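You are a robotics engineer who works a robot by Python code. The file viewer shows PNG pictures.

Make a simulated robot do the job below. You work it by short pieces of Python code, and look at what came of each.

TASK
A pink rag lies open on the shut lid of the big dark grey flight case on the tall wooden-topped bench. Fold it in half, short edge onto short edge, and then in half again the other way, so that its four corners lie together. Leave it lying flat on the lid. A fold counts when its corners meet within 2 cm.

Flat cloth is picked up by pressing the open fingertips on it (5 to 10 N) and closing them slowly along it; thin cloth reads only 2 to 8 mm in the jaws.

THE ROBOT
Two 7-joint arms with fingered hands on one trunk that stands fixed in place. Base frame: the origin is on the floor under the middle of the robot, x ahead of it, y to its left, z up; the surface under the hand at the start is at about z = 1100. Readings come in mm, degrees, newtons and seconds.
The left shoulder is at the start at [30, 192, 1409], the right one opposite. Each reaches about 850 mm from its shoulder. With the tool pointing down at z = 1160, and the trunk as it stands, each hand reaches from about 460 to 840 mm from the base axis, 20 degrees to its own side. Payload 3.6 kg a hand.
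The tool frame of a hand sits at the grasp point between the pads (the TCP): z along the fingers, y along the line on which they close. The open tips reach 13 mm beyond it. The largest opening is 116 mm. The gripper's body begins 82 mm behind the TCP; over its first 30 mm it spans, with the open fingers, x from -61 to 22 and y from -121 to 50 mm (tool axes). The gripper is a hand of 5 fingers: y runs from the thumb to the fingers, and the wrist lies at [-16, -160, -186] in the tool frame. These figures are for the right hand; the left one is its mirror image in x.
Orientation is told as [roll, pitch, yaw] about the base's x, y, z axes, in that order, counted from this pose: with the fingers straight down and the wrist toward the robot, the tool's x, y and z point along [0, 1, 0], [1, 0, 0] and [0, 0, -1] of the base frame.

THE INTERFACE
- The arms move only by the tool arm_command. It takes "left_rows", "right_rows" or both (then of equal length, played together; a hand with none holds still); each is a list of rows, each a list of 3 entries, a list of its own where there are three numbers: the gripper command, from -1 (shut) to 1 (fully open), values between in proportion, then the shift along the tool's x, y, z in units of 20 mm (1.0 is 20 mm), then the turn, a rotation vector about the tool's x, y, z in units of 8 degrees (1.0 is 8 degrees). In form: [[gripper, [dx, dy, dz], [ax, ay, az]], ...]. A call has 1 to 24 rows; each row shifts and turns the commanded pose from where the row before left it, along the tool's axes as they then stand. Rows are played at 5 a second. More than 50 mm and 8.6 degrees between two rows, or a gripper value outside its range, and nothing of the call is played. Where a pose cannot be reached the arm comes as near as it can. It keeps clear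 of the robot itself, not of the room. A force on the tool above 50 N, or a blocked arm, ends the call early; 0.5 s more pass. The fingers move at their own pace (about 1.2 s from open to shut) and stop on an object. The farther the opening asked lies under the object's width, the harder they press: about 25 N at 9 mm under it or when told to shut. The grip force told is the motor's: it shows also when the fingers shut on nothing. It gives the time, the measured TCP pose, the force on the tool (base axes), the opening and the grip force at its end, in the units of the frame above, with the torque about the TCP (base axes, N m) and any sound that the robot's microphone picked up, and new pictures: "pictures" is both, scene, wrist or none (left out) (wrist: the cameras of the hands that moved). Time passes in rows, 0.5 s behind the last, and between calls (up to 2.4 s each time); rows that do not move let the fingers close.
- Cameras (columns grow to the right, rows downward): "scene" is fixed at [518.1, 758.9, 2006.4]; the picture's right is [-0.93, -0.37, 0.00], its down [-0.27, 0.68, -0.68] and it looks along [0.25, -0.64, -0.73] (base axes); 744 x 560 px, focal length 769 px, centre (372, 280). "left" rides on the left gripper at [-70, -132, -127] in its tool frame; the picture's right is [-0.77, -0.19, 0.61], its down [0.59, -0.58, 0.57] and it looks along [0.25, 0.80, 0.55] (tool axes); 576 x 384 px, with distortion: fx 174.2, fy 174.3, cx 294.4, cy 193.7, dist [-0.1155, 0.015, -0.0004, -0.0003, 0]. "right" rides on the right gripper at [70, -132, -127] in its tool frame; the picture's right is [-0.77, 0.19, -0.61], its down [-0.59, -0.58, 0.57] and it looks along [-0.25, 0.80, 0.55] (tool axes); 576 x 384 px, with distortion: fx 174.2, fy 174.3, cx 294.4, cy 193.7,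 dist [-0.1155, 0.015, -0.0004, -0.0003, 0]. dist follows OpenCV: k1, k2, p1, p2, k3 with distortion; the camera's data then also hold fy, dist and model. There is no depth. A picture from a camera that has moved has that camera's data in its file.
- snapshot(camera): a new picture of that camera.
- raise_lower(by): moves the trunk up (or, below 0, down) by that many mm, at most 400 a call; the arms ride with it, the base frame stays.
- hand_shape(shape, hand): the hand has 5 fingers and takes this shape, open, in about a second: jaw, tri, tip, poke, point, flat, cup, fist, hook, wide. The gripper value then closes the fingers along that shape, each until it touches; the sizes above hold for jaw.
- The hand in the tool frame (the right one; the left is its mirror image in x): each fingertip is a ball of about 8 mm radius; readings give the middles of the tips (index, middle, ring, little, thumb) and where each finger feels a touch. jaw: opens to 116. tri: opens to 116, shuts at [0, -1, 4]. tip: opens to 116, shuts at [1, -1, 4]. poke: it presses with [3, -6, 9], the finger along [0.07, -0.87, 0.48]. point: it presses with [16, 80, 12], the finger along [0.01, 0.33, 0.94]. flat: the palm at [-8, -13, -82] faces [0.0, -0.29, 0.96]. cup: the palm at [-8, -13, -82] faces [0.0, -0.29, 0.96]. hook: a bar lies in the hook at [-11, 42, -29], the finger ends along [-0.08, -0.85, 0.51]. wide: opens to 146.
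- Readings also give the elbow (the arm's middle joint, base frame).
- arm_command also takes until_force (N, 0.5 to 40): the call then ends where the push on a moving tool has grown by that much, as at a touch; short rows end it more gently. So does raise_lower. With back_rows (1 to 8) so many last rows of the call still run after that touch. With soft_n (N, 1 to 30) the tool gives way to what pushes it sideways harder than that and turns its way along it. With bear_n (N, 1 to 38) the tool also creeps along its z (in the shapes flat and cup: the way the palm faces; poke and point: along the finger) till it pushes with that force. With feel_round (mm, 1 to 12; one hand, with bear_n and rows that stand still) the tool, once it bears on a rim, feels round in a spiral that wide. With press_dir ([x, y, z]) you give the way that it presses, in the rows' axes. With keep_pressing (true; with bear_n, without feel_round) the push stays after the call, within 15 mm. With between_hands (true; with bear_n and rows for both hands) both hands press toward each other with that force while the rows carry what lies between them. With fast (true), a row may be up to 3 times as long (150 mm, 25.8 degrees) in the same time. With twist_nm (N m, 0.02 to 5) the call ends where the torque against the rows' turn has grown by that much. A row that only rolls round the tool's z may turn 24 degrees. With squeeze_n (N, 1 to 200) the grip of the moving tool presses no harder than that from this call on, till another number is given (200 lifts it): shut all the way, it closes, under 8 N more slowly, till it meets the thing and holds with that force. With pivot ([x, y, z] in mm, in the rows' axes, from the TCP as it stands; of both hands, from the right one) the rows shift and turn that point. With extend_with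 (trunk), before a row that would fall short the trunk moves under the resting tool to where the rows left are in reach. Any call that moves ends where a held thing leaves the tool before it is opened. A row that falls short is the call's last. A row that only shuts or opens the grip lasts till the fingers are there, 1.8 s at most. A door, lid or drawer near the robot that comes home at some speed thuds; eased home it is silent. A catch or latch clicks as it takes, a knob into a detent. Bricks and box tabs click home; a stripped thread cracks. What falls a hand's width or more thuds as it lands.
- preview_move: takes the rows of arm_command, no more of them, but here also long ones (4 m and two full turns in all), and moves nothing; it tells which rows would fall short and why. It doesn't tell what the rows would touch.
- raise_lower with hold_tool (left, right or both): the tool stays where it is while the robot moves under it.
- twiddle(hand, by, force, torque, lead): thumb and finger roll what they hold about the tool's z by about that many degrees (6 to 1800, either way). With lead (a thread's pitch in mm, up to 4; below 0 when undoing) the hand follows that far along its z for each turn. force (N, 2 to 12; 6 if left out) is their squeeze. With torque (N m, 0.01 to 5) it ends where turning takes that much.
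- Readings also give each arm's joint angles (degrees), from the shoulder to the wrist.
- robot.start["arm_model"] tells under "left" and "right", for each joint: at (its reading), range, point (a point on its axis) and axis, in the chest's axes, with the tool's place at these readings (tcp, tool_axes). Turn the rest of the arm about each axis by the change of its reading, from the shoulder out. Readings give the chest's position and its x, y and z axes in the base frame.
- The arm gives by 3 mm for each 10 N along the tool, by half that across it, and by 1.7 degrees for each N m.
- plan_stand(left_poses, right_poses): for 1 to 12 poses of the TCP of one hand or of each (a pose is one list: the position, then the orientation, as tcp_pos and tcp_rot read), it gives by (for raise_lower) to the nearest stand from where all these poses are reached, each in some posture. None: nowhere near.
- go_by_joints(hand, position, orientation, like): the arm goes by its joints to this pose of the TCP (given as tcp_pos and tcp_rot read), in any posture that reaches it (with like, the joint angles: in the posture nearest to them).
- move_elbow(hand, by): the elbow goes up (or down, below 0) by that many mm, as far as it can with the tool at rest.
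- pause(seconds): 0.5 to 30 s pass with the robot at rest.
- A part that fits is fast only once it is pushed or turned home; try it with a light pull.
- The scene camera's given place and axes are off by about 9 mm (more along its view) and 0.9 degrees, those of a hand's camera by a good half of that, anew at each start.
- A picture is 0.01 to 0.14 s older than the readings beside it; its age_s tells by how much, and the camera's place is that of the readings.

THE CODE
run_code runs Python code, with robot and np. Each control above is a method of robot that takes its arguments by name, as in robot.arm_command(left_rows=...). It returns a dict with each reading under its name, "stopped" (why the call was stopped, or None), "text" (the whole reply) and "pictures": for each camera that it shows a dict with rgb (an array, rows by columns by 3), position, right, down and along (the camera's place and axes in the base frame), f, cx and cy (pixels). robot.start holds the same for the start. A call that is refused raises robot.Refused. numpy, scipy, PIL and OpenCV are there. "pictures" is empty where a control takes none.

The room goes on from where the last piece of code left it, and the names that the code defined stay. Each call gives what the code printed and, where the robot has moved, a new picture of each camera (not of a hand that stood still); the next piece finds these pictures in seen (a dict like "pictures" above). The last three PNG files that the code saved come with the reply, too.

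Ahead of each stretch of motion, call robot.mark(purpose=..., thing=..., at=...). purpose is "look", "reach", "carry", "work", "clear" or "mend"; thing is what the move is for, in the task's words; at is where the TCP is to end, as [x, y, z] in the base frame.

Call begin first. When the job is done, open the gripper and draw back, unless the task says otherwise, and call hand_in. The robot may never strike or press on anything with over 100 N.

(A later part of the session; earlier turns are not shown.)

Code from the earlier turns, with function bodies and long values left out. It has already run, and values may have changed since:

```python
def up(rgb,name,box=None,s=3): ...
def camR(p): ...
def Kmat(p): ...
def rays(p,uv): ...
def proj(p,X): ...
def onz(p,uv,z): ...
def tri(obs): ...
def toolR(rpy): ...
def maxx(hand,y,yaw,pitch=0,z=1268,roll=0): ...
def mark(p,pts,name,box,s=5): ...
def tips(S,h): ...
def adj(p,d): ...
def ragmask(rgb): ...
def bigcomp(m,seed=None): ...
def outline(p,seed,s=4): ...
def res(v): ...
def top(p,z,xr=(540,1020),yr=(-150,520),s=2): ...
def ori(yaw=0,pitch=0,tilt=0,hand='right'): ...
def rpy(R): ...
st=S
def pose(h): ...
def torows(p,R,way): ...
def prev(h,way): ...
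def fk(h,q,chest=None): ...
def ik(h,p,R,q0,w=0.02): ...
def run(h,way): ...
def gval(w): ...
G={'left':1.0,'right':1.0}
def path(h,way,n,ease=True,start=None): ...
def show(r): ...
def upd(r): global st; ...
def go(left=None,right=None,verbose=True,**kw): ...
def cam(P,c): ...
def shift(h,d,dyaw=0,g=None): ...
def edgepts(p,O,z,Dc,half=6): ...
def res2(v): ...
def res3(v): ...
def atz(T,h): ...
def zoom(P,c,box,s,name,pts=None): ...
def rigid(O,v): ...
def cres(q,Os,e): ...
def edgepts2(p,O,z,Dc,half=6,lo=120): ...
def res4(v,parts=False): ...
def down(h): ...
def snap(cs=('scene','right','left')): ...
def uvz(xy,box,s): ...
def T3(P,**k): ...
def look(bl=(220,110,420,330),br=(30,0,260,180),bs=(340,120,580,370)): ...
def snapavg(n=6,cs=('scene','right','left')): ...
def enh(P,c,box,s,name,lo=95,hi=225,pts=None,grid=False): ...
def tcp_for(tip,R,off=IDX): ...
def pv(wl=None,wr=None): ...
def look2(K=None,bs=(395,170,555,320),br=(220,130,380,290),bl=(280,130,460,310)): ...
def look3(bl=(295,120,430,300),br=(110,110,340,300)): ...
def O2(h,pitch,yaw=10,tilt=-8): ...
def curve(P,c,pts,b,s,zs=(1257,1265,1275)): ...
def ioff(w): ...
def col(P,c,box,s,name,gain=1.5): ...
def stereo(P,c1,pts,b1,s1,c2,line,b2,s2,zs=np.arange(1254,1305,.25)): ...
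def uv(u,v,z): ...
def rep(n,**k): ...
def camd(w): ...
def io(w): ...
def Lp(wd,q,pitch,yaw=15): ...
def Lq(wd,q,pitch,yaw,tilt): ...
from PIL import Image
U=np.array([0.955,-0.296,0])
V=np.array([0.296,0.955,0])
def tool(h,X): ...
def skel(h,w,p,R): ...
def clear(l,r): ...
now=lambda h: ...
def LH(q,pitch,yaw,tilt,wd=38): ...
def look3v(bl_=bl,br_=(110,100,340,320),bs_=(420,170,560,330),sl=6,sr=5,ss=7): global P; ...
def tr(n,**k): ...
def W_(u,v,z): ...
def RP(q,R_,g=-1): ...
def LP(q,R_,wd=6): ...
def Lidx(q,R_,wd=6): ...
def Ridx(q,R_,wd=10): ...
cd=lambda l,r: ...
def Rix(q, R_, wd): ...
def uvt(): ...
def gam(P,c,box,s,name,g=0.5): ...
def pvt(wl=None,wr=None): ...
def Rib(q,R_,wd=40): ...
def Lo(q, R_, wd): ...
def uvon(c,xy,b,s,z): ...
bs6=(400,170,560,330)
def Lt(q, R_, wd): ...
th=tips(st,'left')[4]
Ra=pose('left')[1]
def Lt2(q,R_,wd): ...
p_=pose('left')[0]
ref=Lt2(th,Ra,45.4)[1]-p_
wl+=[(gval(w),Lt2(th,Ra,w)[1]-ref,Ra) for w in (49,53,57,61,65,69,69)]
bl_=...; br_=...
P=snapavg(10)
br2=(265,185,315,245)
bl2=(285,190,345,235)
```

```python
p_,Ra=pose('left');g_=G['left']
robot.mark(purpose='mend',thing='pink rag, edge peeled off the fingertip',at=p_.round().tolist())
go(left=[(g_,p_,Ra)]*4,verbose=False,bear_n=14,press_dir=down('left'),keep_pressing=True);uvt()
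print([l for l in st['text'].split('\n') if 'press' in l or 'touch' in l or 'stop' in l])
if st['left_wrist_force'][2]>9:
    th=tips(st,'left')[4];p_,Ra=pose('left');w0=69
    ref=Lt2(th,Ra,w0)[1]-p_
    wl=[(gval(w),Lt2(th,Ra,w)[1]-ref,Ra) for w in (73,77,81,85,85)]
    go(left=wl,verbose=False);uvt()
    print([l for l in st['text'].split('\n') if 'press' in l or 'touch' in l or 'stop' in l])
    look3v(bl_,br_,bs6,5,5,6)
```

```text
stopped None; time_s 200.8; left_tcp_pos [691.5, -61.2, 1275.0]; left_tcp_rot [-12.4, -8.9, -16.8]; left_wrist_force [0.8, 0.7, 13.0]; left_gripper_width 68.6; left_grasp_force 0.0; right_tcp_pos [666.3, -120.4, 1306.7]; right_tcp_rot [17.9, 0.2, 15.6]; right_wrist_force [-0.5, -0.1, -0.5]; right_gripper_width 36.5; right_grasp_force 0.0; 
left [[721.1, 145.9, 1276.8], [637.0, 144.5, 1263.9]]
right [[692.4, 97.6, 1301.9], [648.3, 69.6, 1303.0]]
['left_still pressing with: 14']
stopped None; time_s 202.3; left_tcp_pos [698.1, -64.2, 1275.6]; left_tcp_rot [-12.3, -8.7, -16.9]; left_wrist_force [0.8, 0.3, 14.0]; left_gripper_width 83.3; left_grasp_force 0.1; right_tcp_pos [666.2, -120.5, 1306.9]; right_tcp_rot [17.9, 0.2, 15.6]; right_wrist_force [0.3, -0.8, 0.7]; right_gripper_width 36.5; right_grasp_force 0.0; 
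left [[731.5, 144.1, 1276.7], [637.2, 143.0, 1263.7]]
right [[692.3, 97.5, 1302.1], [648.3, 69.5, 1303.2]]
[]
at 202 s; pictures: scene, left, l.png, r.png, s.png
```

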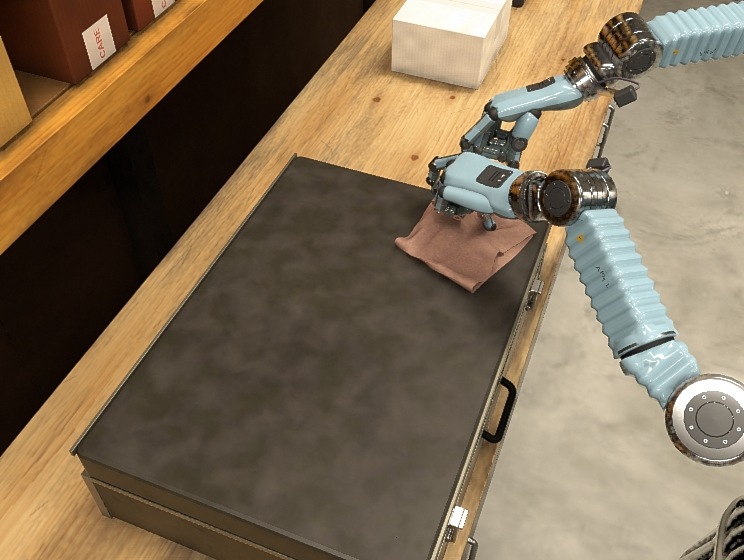

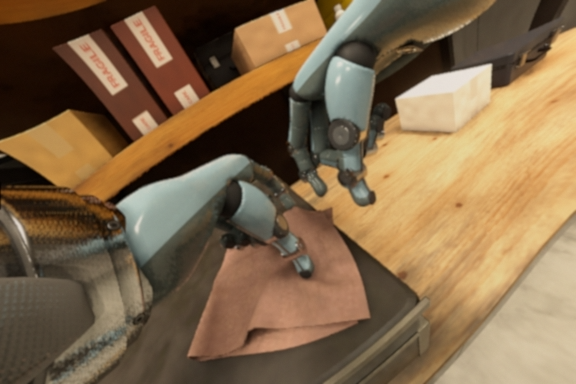

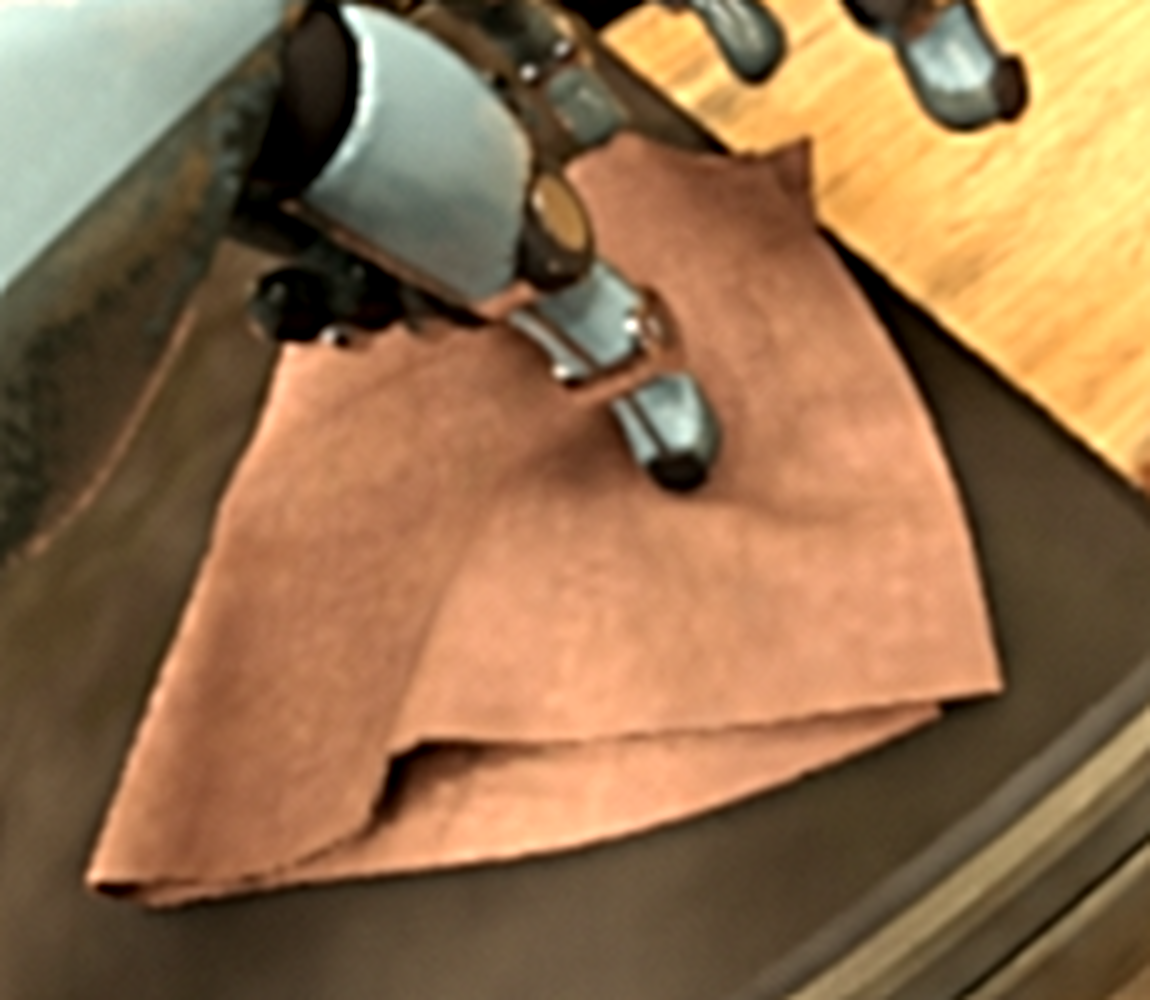

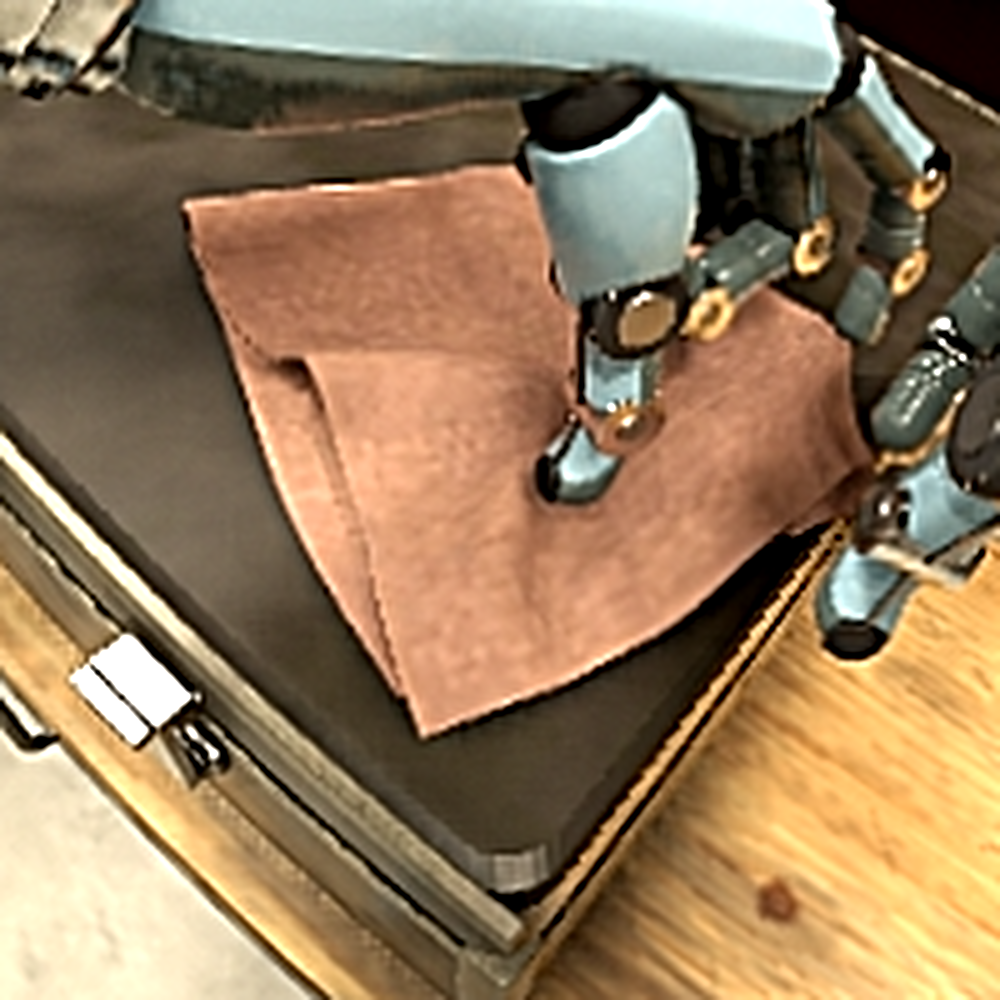

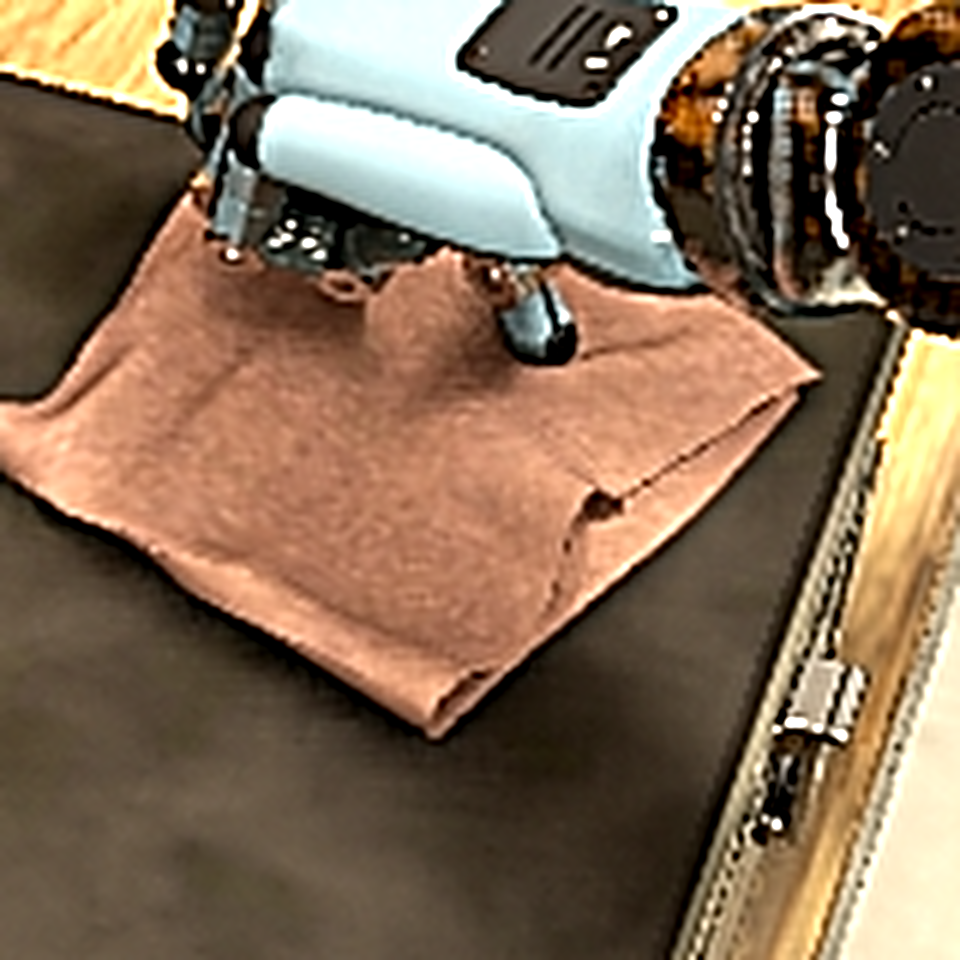

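```python
P=snapavg(12)
br2=(268,172,313,242);bl2=(272,185,342,235)
gam(P,'right',br2,16,'/tmp/r.png',0.9);gam(P,'left',bl2,16,'/tmp/l.png',0.9)
print(st['left_fingertips'])
```

```text
[[-0.2, 45.5, 6.0], [10.3, -21.0, -41.4], [26.3, -27.0, -51.2], [36.9, -29.2, -60.0], [-1.1, -49.8, 4.8]]
at 202 s; pictures: r.png, l.png
```

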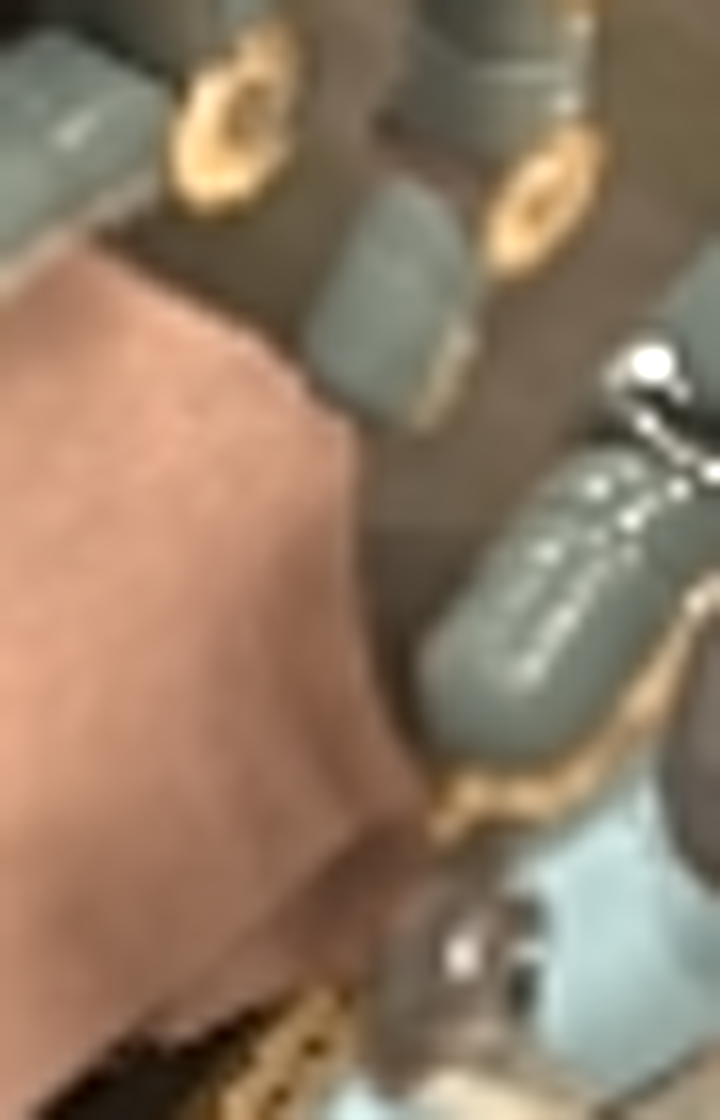

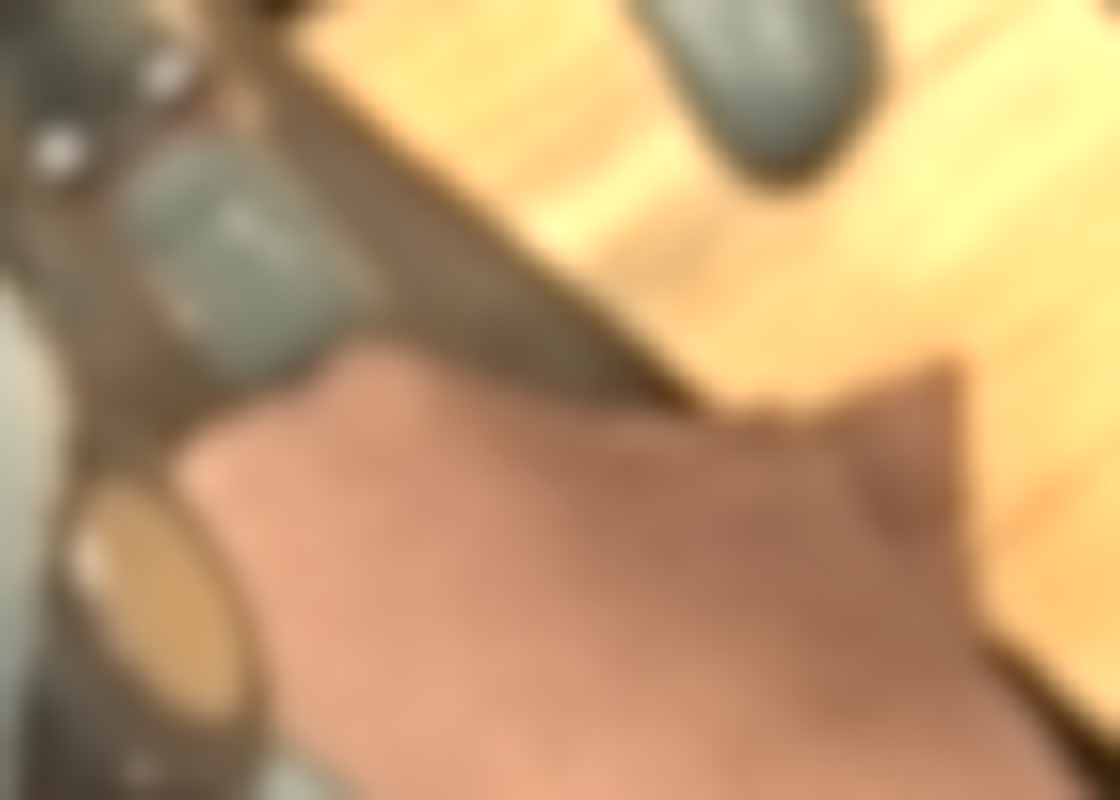

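```python
r=upd(robot.pause(seconds=5));show(r);print(st['left_fingertips'],st['left_moment']);uvt()
P=snapavg(8)
gam(P,'right',br2,16,'/tmp/r.png',0.9);col(P,'left',bl_,5,'/tmp/l.png')
```

```text
stopped None; time_s 207.3; left_tcp_pos [698.2, -63.2, 1275.7]; left_tcp_rot [-12.3, -8.6, -17.0]; left_wrist_force [-2.3, 1.3, 13.2]; left_gripper_width 78.8; left_grasp_force 0.6; right_tcp_pos [664.6, -118.8, 1308.1]; right_tcp_rot [17.9, 0.2, 15.6]; right_wrist_force [-0.4, 0.7, 0.8]; right_gripper_width 36.5; right_grasp_force 0.1; 
[[0.3, 45.0, 5.2], [9.4, -21.5, -43.8], [26.2, -26.9, -53.4], [36.3, -28.6, -61.7], [-1.3, -50.2, 5.0]] [0.19, 0.61, -0.04]
left [[730.7, 145.7, 1277.3], [636.6, 143.8, 1263.6]]
right [[690.3, 98.6, 1303.3], [646.2, 70.6, 1304.4]]
at 207 s; pictures: scene, left, r.png, l.png
```

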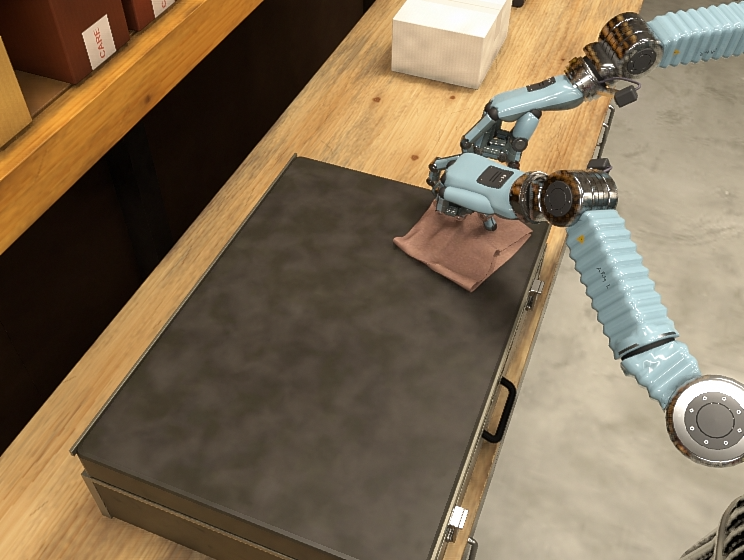

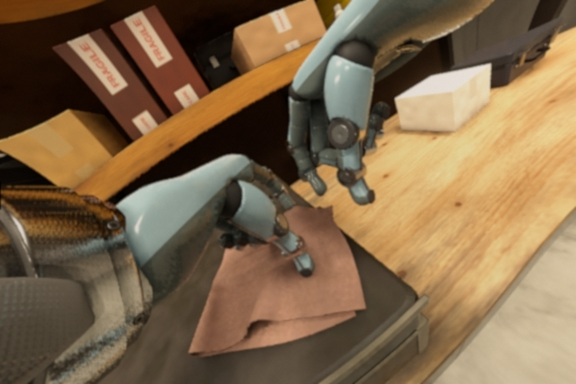

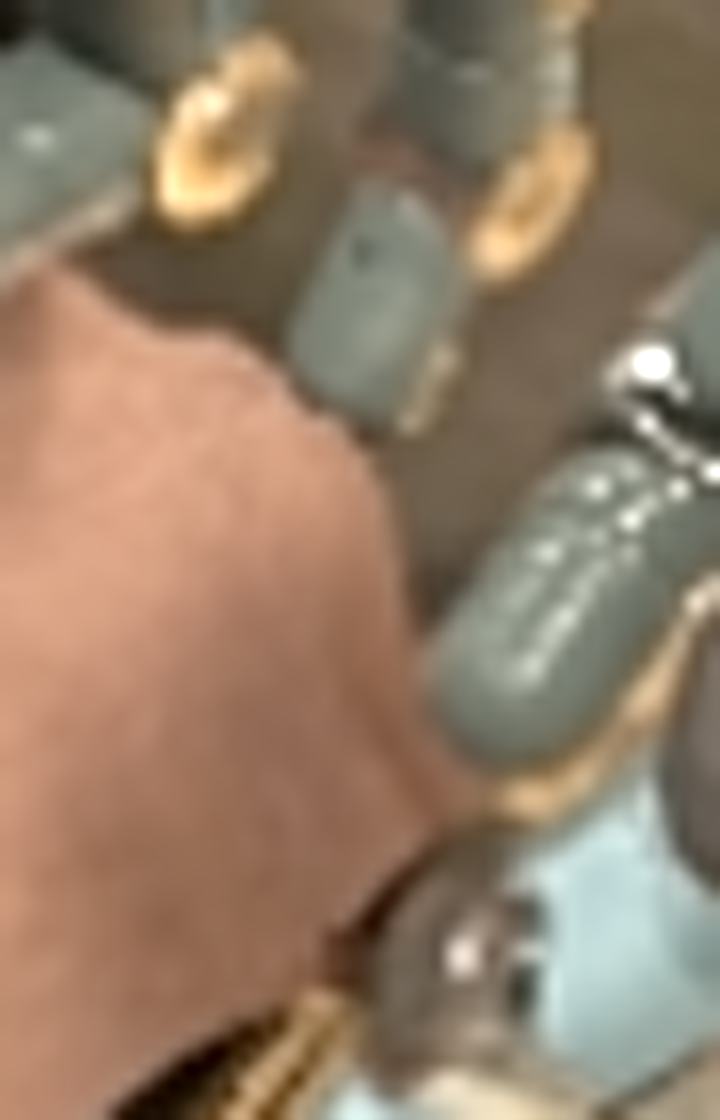

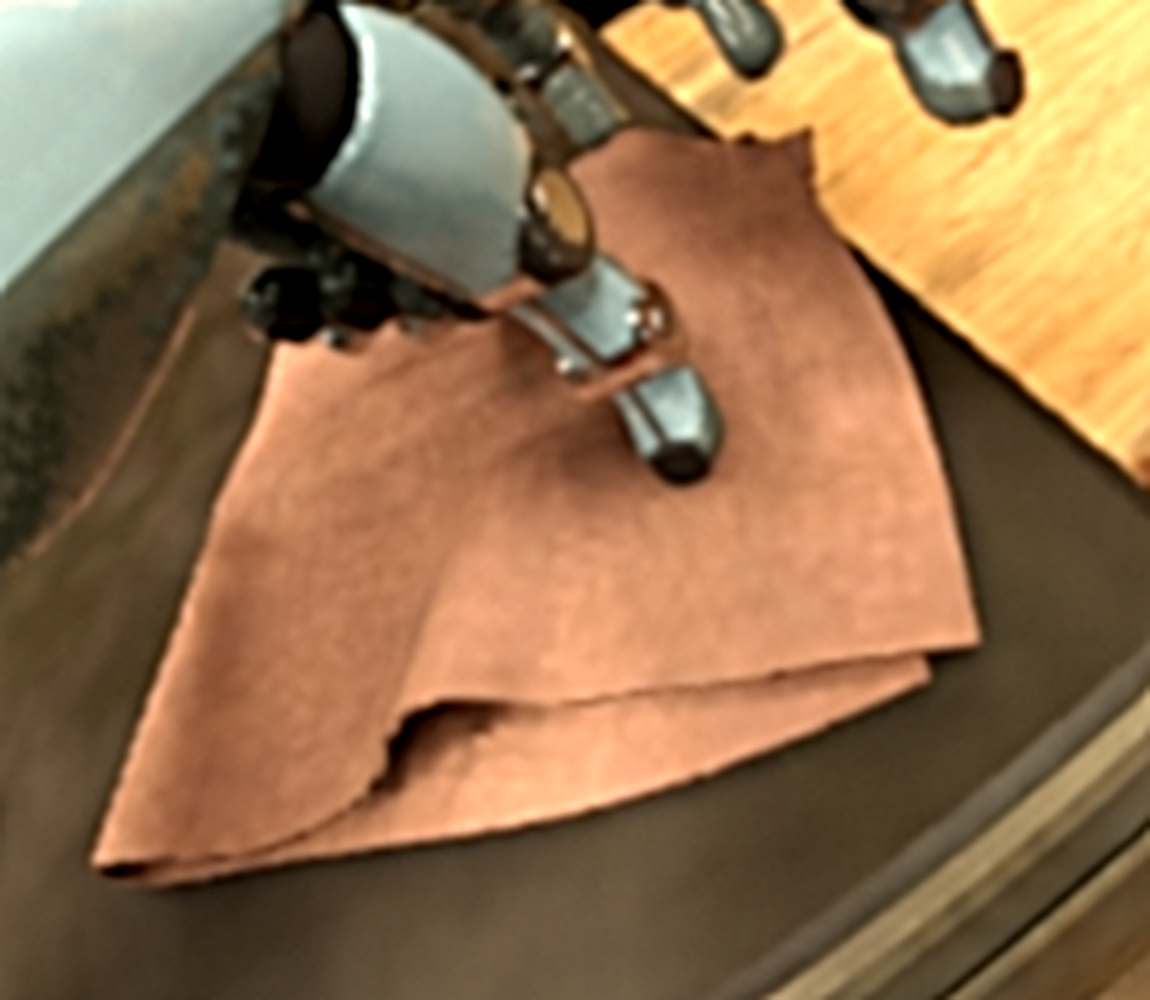

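```python
br_=(140,150,320,300);bs6=(385,170,555,310)
col(P,'right',br_,6,'/tmp/r.png');col(P,'scene',bs6,6,'/tmp/s.png');gam(P,'left',bl2,16,'/tmp/l.png',0.9)
```

```text
at 207 s; pictures: r.png, s.png, l.png
```

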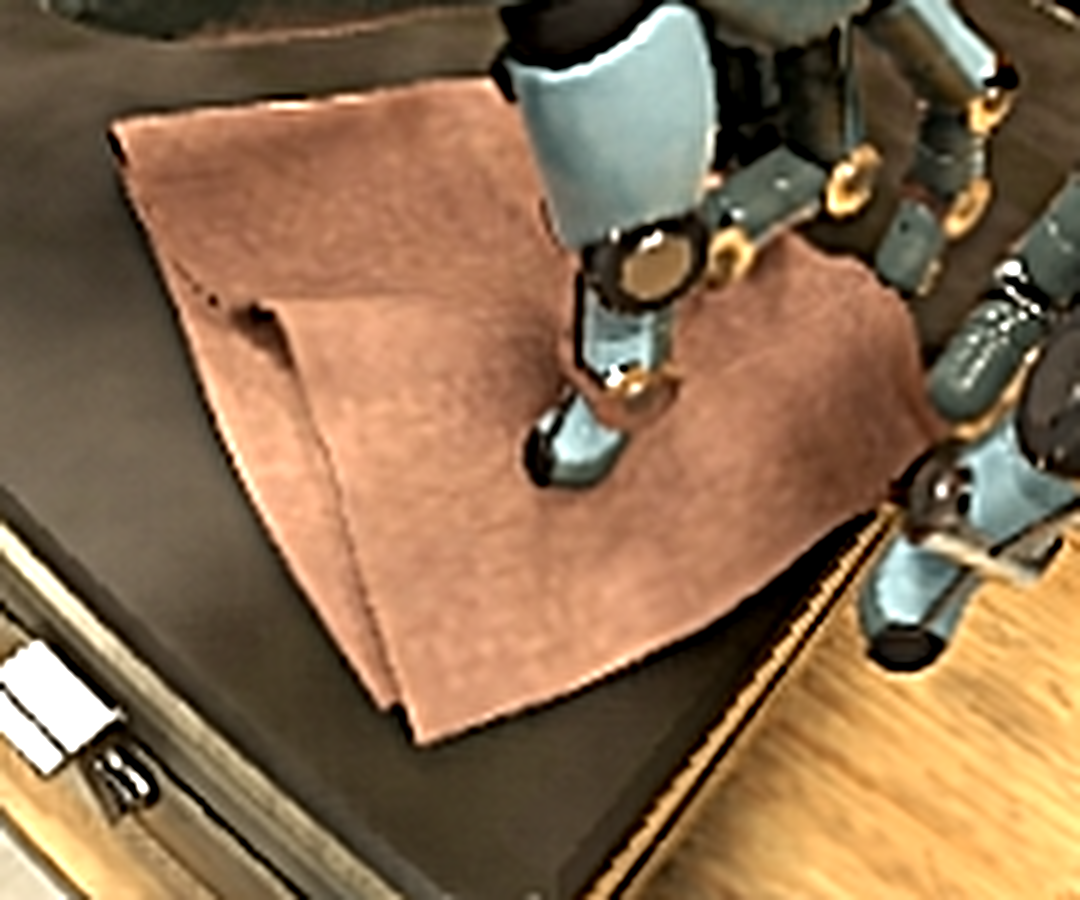

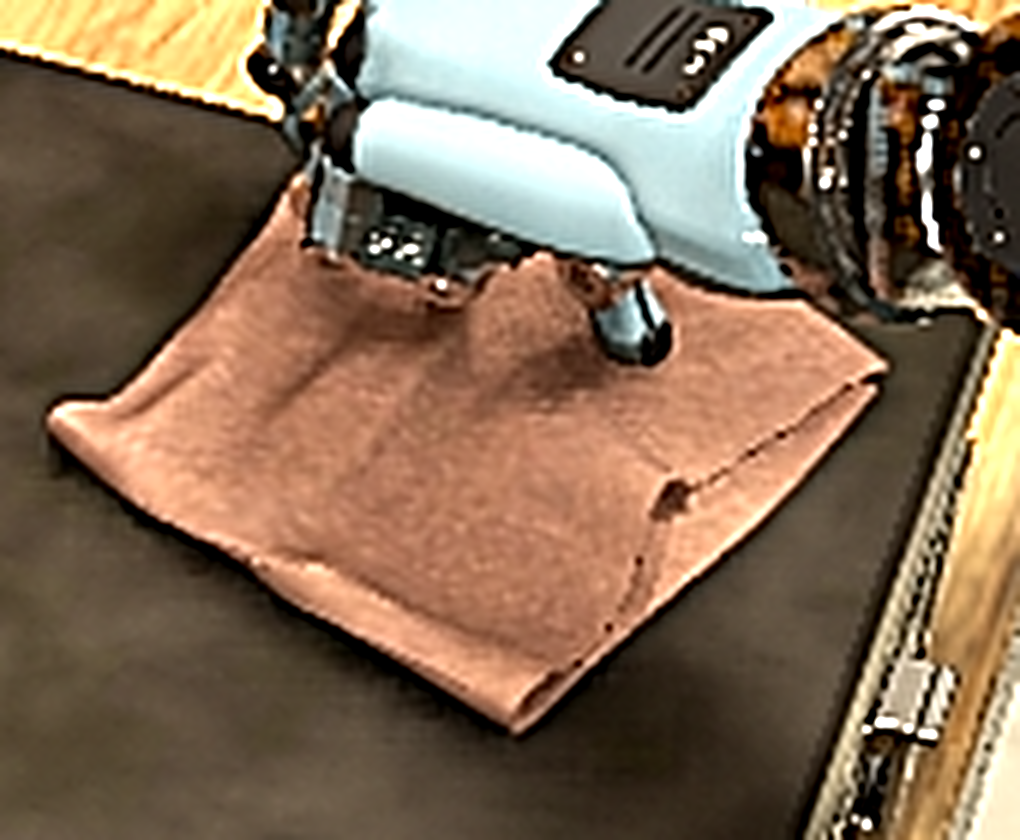

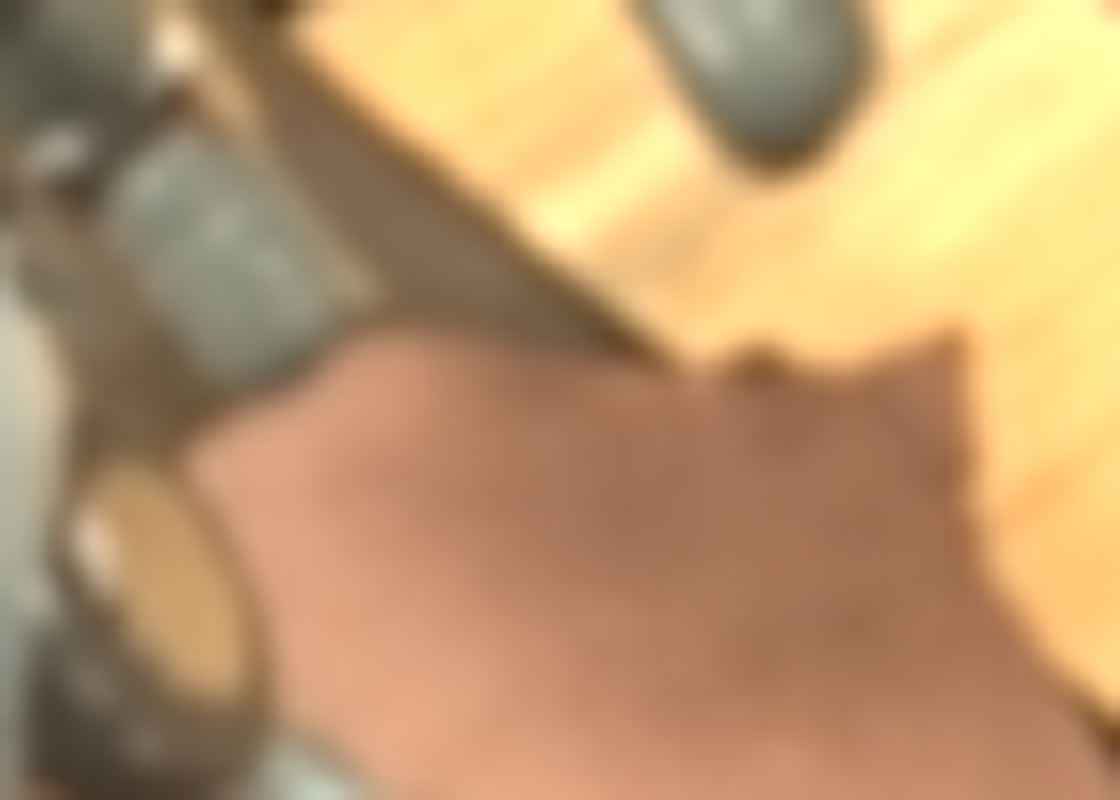

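```python
RL4=O2('left',24,12,-22);RR4=ori(12,-9,-20)
i0=tips(st,'left')[0];i0l=i0.copy()
wl=path('left',[Lo(i0+[-2,1,9],O2('left',10,17,-13),78),Lo(W_(720,150,1303),O2('left',17,14,-18),52),Lo(W_(706,152,1316),RL4,30)],9)
def Ro(q,R_,wd): return (gval(wd),np.array(q,float)-R_@np.array([0.5,max(7.2+wd/2,5),4.2]),R_)
wr=path('right',[Ro(W_(712,96,1304),ori(15,-2,-18),38),Ro(W_(730,104,1299),ori(13,-6,-19),40),Ro(W_(726,127,1288),RR4,40)],9)
print([clear(a,b) for a,b in zip(wl,wr)],[cd(a,b) for a,b in zip(wl,wr)])
if pv(wl,wr):
    robot.mark(purpose='mend',thing='pink rag, inner far corner',at=wr[-1][1].round().tolist())
    go(left=wl,right=wr,verbose=False);uvt()
    bl_=(270,170,380,280);br_=(225,150,335,270)
    look3v(bl_,br_,bs6,9,9,6)
```

```text
[(30, 2, 1), (29, 1, 1), (27, 0, 1), (25, 0, 1), (26, 0, 1), (28, 0, 0), (26, 0, 0), (24, 0, 0), (23, 0, 0)] [94, 99, 104, 110, 116, 121, 122, 122, 121]
['every row is in reach']
stopped None; time_s 210.2; left_tcp_pos [701.5, -58.3, 1302.9]; left_tcp_rot [-22.0, -24.6, -12.1]; left_wrist_force [1.2, 0.2, 0.4]; left_gripper_width 30.3; left_grasp_force 0.1; right_tcp_pos [706.9, -101.2, 1295.8]; right_tcp_rot [20.2, 9.3, 12.2]; right_wrist_force [1.2, 0.6, -0.1]; right_gripper_width 39.7; right_grasp_force 0.1; 
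left [[709.9, 151.9, 1308.4], [667.0, 147.4, 1289.8]]
right [[726.8, 126.2, 1287.2], [679.5, 101.1, 1295.8]]
at 210 s; pictures: scene, right, left, l.png, r.png, s.png
```

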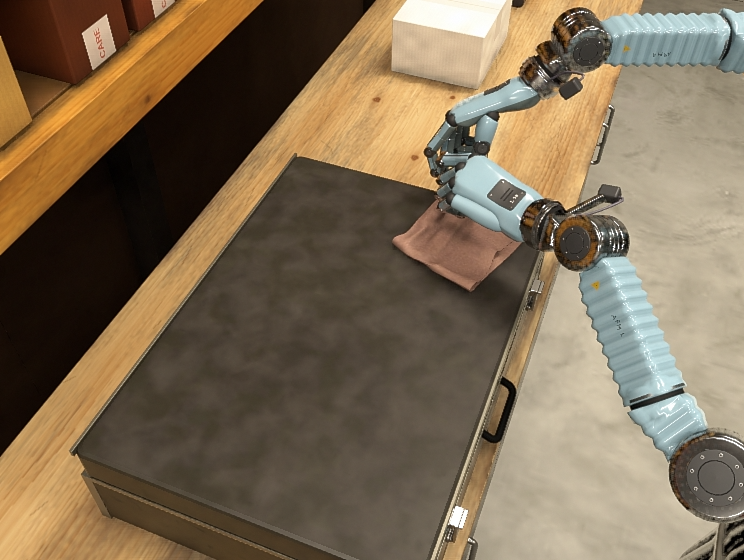

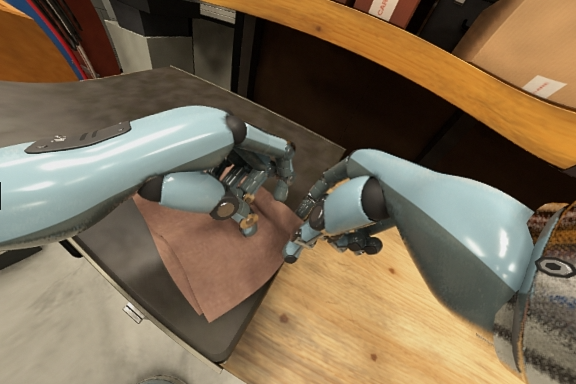

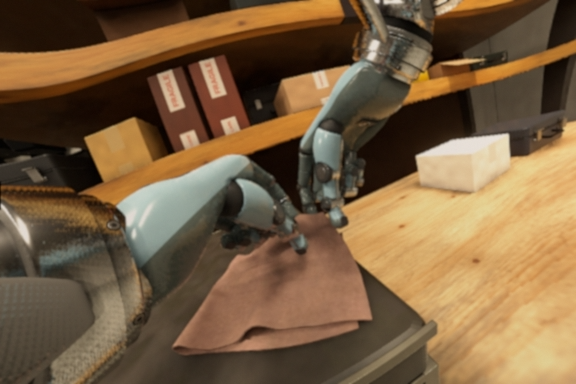

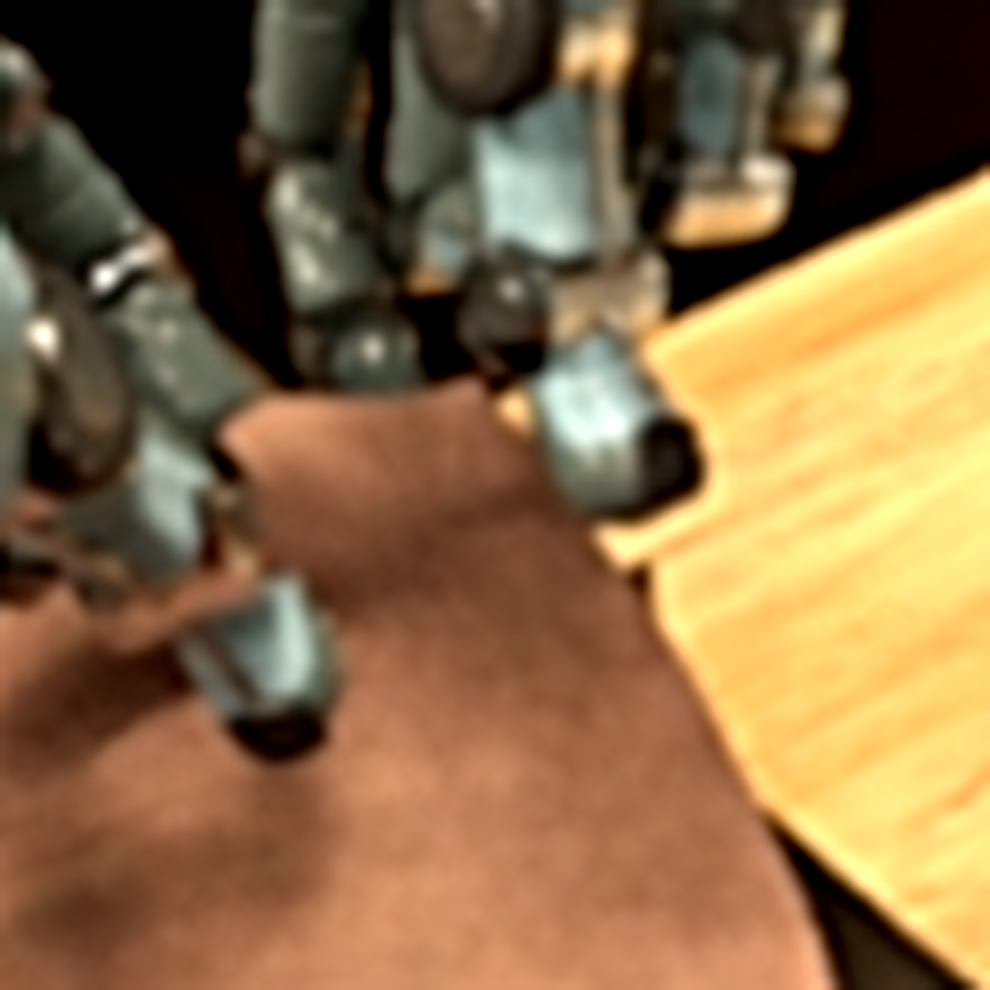

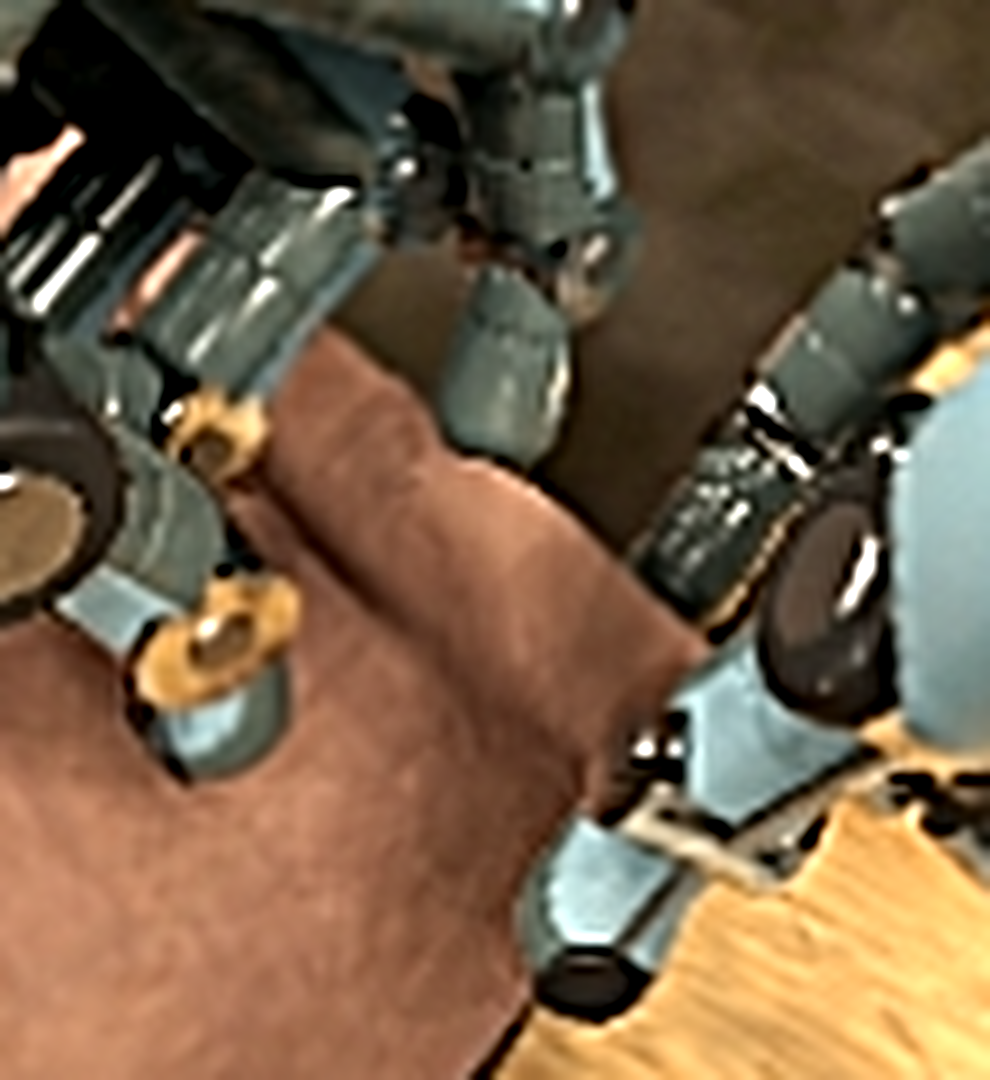

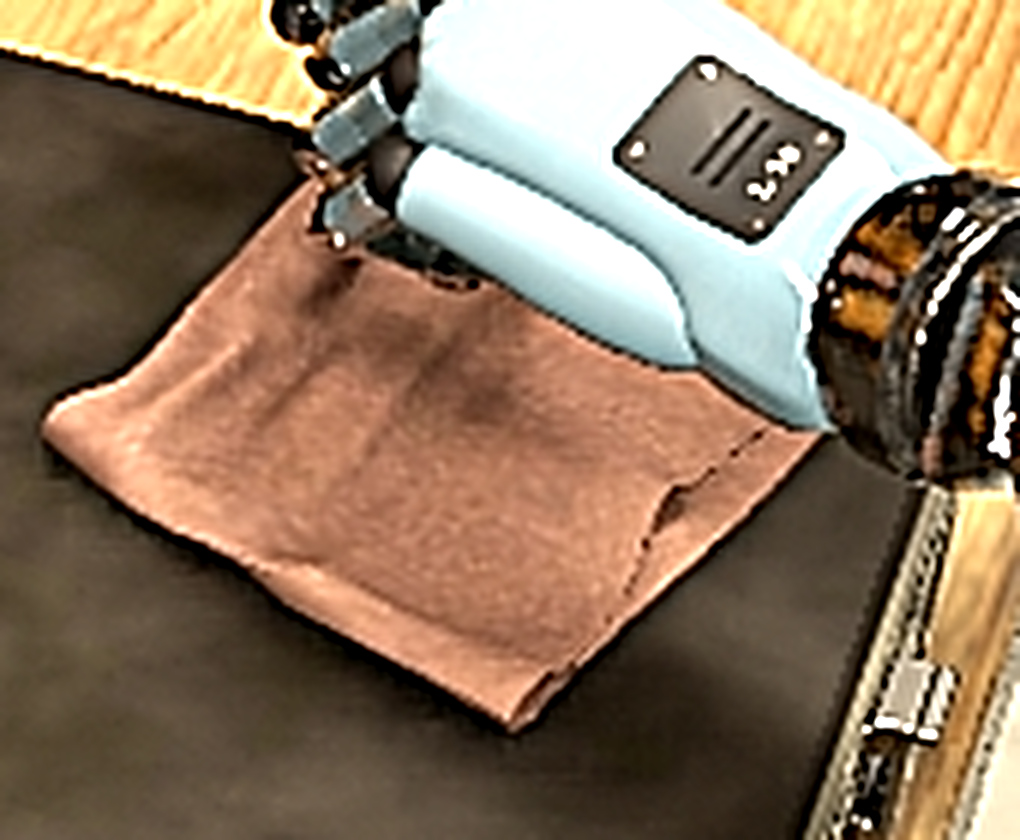

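```python
X=stereo(P,'left',[(480,380),(380,398)],bl_,9,'right',[(530,480),(620,560),(705,648),(760,705)],br_,9,zs=np.arange(1270,1325,.25));print(np.c_[X@U,X@V,X[:,2]])
tr('handle',right=((460,462),br_,9),left=((235,415),bl_,9))
for xy in [(545,470),(590,525),(650,610),(700,700)]:
    X=[onz(cam(P,'left'),uvz(xy,bl_,9),z)[0] for z in (1265,1275,1285,1295)];print(xy,[(round(x@U),round(x@V),round(x[2])) for x in X])
for xy in [(585,770),(480,670),(360,590),(530,990),(480,1070)]:
    X=[onz(cam(P,'right'),uvz(xy,br_,9),z)[0] for z in (1265,1275,1285,1295)];print('R',xy,[(round(x@U),round(x@V),round(x[2])) for x in X])
```

```text
(480, 380) [ 711.1 -103.4 1300. ] 0.18
(380, 398) [ 713.7  -89.6 1302.5] 0.08
[[ 709.7  111.8 1300. ]
 [ 708.1  125.7 1302.5]]
handle [ 706.9  -67.3 1311.9] 1.2 u,v 695.0 145.0
(545, 470) [(750, 105, 1265), (729, 106, 1275), (708, 107, 1285), (686, 108, 1295)]
(590, 525) [(726, 102, 1265), (707, 103, 1275), (688, 104, 1285), (669, 105, 1295)]
(650, 610) [(697, 99, 1265), (680, 101, 1275), (664, 102, 1285), (647, 103, 1295)]
(700, 700) [(674, 98, 1265), (659, 100, 1275), (644, 101, 1285), (629, 103, 1295)]
R (585, 770) [(706, 119, 1265), (700, 117, 1275), (695, 115, 1285), (689, 113, 1295)]
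R (480, 670) [(705, 139, 1265), (699, 136, 1275), (694, 133, 1285), (688, 130, 1295)]
R (360, 590) [(700, 159, 1265), (694, 155, 1275), (689, 151, 1285), (684, 147, 1295)]
R (530, 990) [(679, 102, 1265), (675, 101, 1275), (671, 100, 1285), (667, 99, 1295)]
R (480, 1070) [(668, 99, 1265), (664, 98, 1275), (661, 97, 1285), (657, 96, 1295)]
at 210 s; pictures: none, as the robot has not moved
```

```python
wr=[Ro(W_(720,126,1286.5),RR4,33),Ro(W_(714,126,1286),RR4,26),Ro(W_(709,125.5,1286),RR4,19),Ro(W_(706,125,1286.5),RR4,13),Ro(W_(705,125,1287),RR4,9)]
wr+=[(gval(6),wr[-1][1],RR4),(gval(4),wr[-1][1],RR4),(gval(4),wr[-1][1],RR4)]
print([clear(now('left'),b) for b in wr])
if pv(wr=wr):
    robot.mark(purpose='mend',thing='pink rag, inner far corner',at=wr[-1][1].round().tolist())
    go(right=wr,verbose=False);uvt();print([l for l in st['text'].split('\n') if 'touch' in l])
    look3v(bl_,br_,bs6,9,9,6)
```

```text
[(17, 0, 0), (14, 0, 0), (11, 0, 1), (9, 0, 1), (8, 0, 1), (8, 0, 1), (8, 0, 1), (8, 0, 1)]
['every row is in reach']
stopped None; time_s 213.6; left_tcp_pos [701.4, -58.8, 1303.2]; left_tcp_rot [-22.0, -24.6, -12.1]; left_wrist_force [-1.6, -0.3, -1.6]; left_gripper_width 30.2; left_grasp_force 0.1; right_tcp_pos [699.4, -94.1, 1292.1]; right_tcp_rot [20.0, 8.9, 12.1]; right_wrist_force [0.1, 0.3, -0.3]; right_gripper_width 3.6; right_grasp_force 10.3; 
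left [[709.9, 151.4, 1308.7], [667.1, 146.9, 1290.1]]
right [[698.3, 122.4, 1288.6], [684.6, 114.6, 1291.7]]
[]
at 214 s; pictures: scene, right, l.png, r.png, s.png
```

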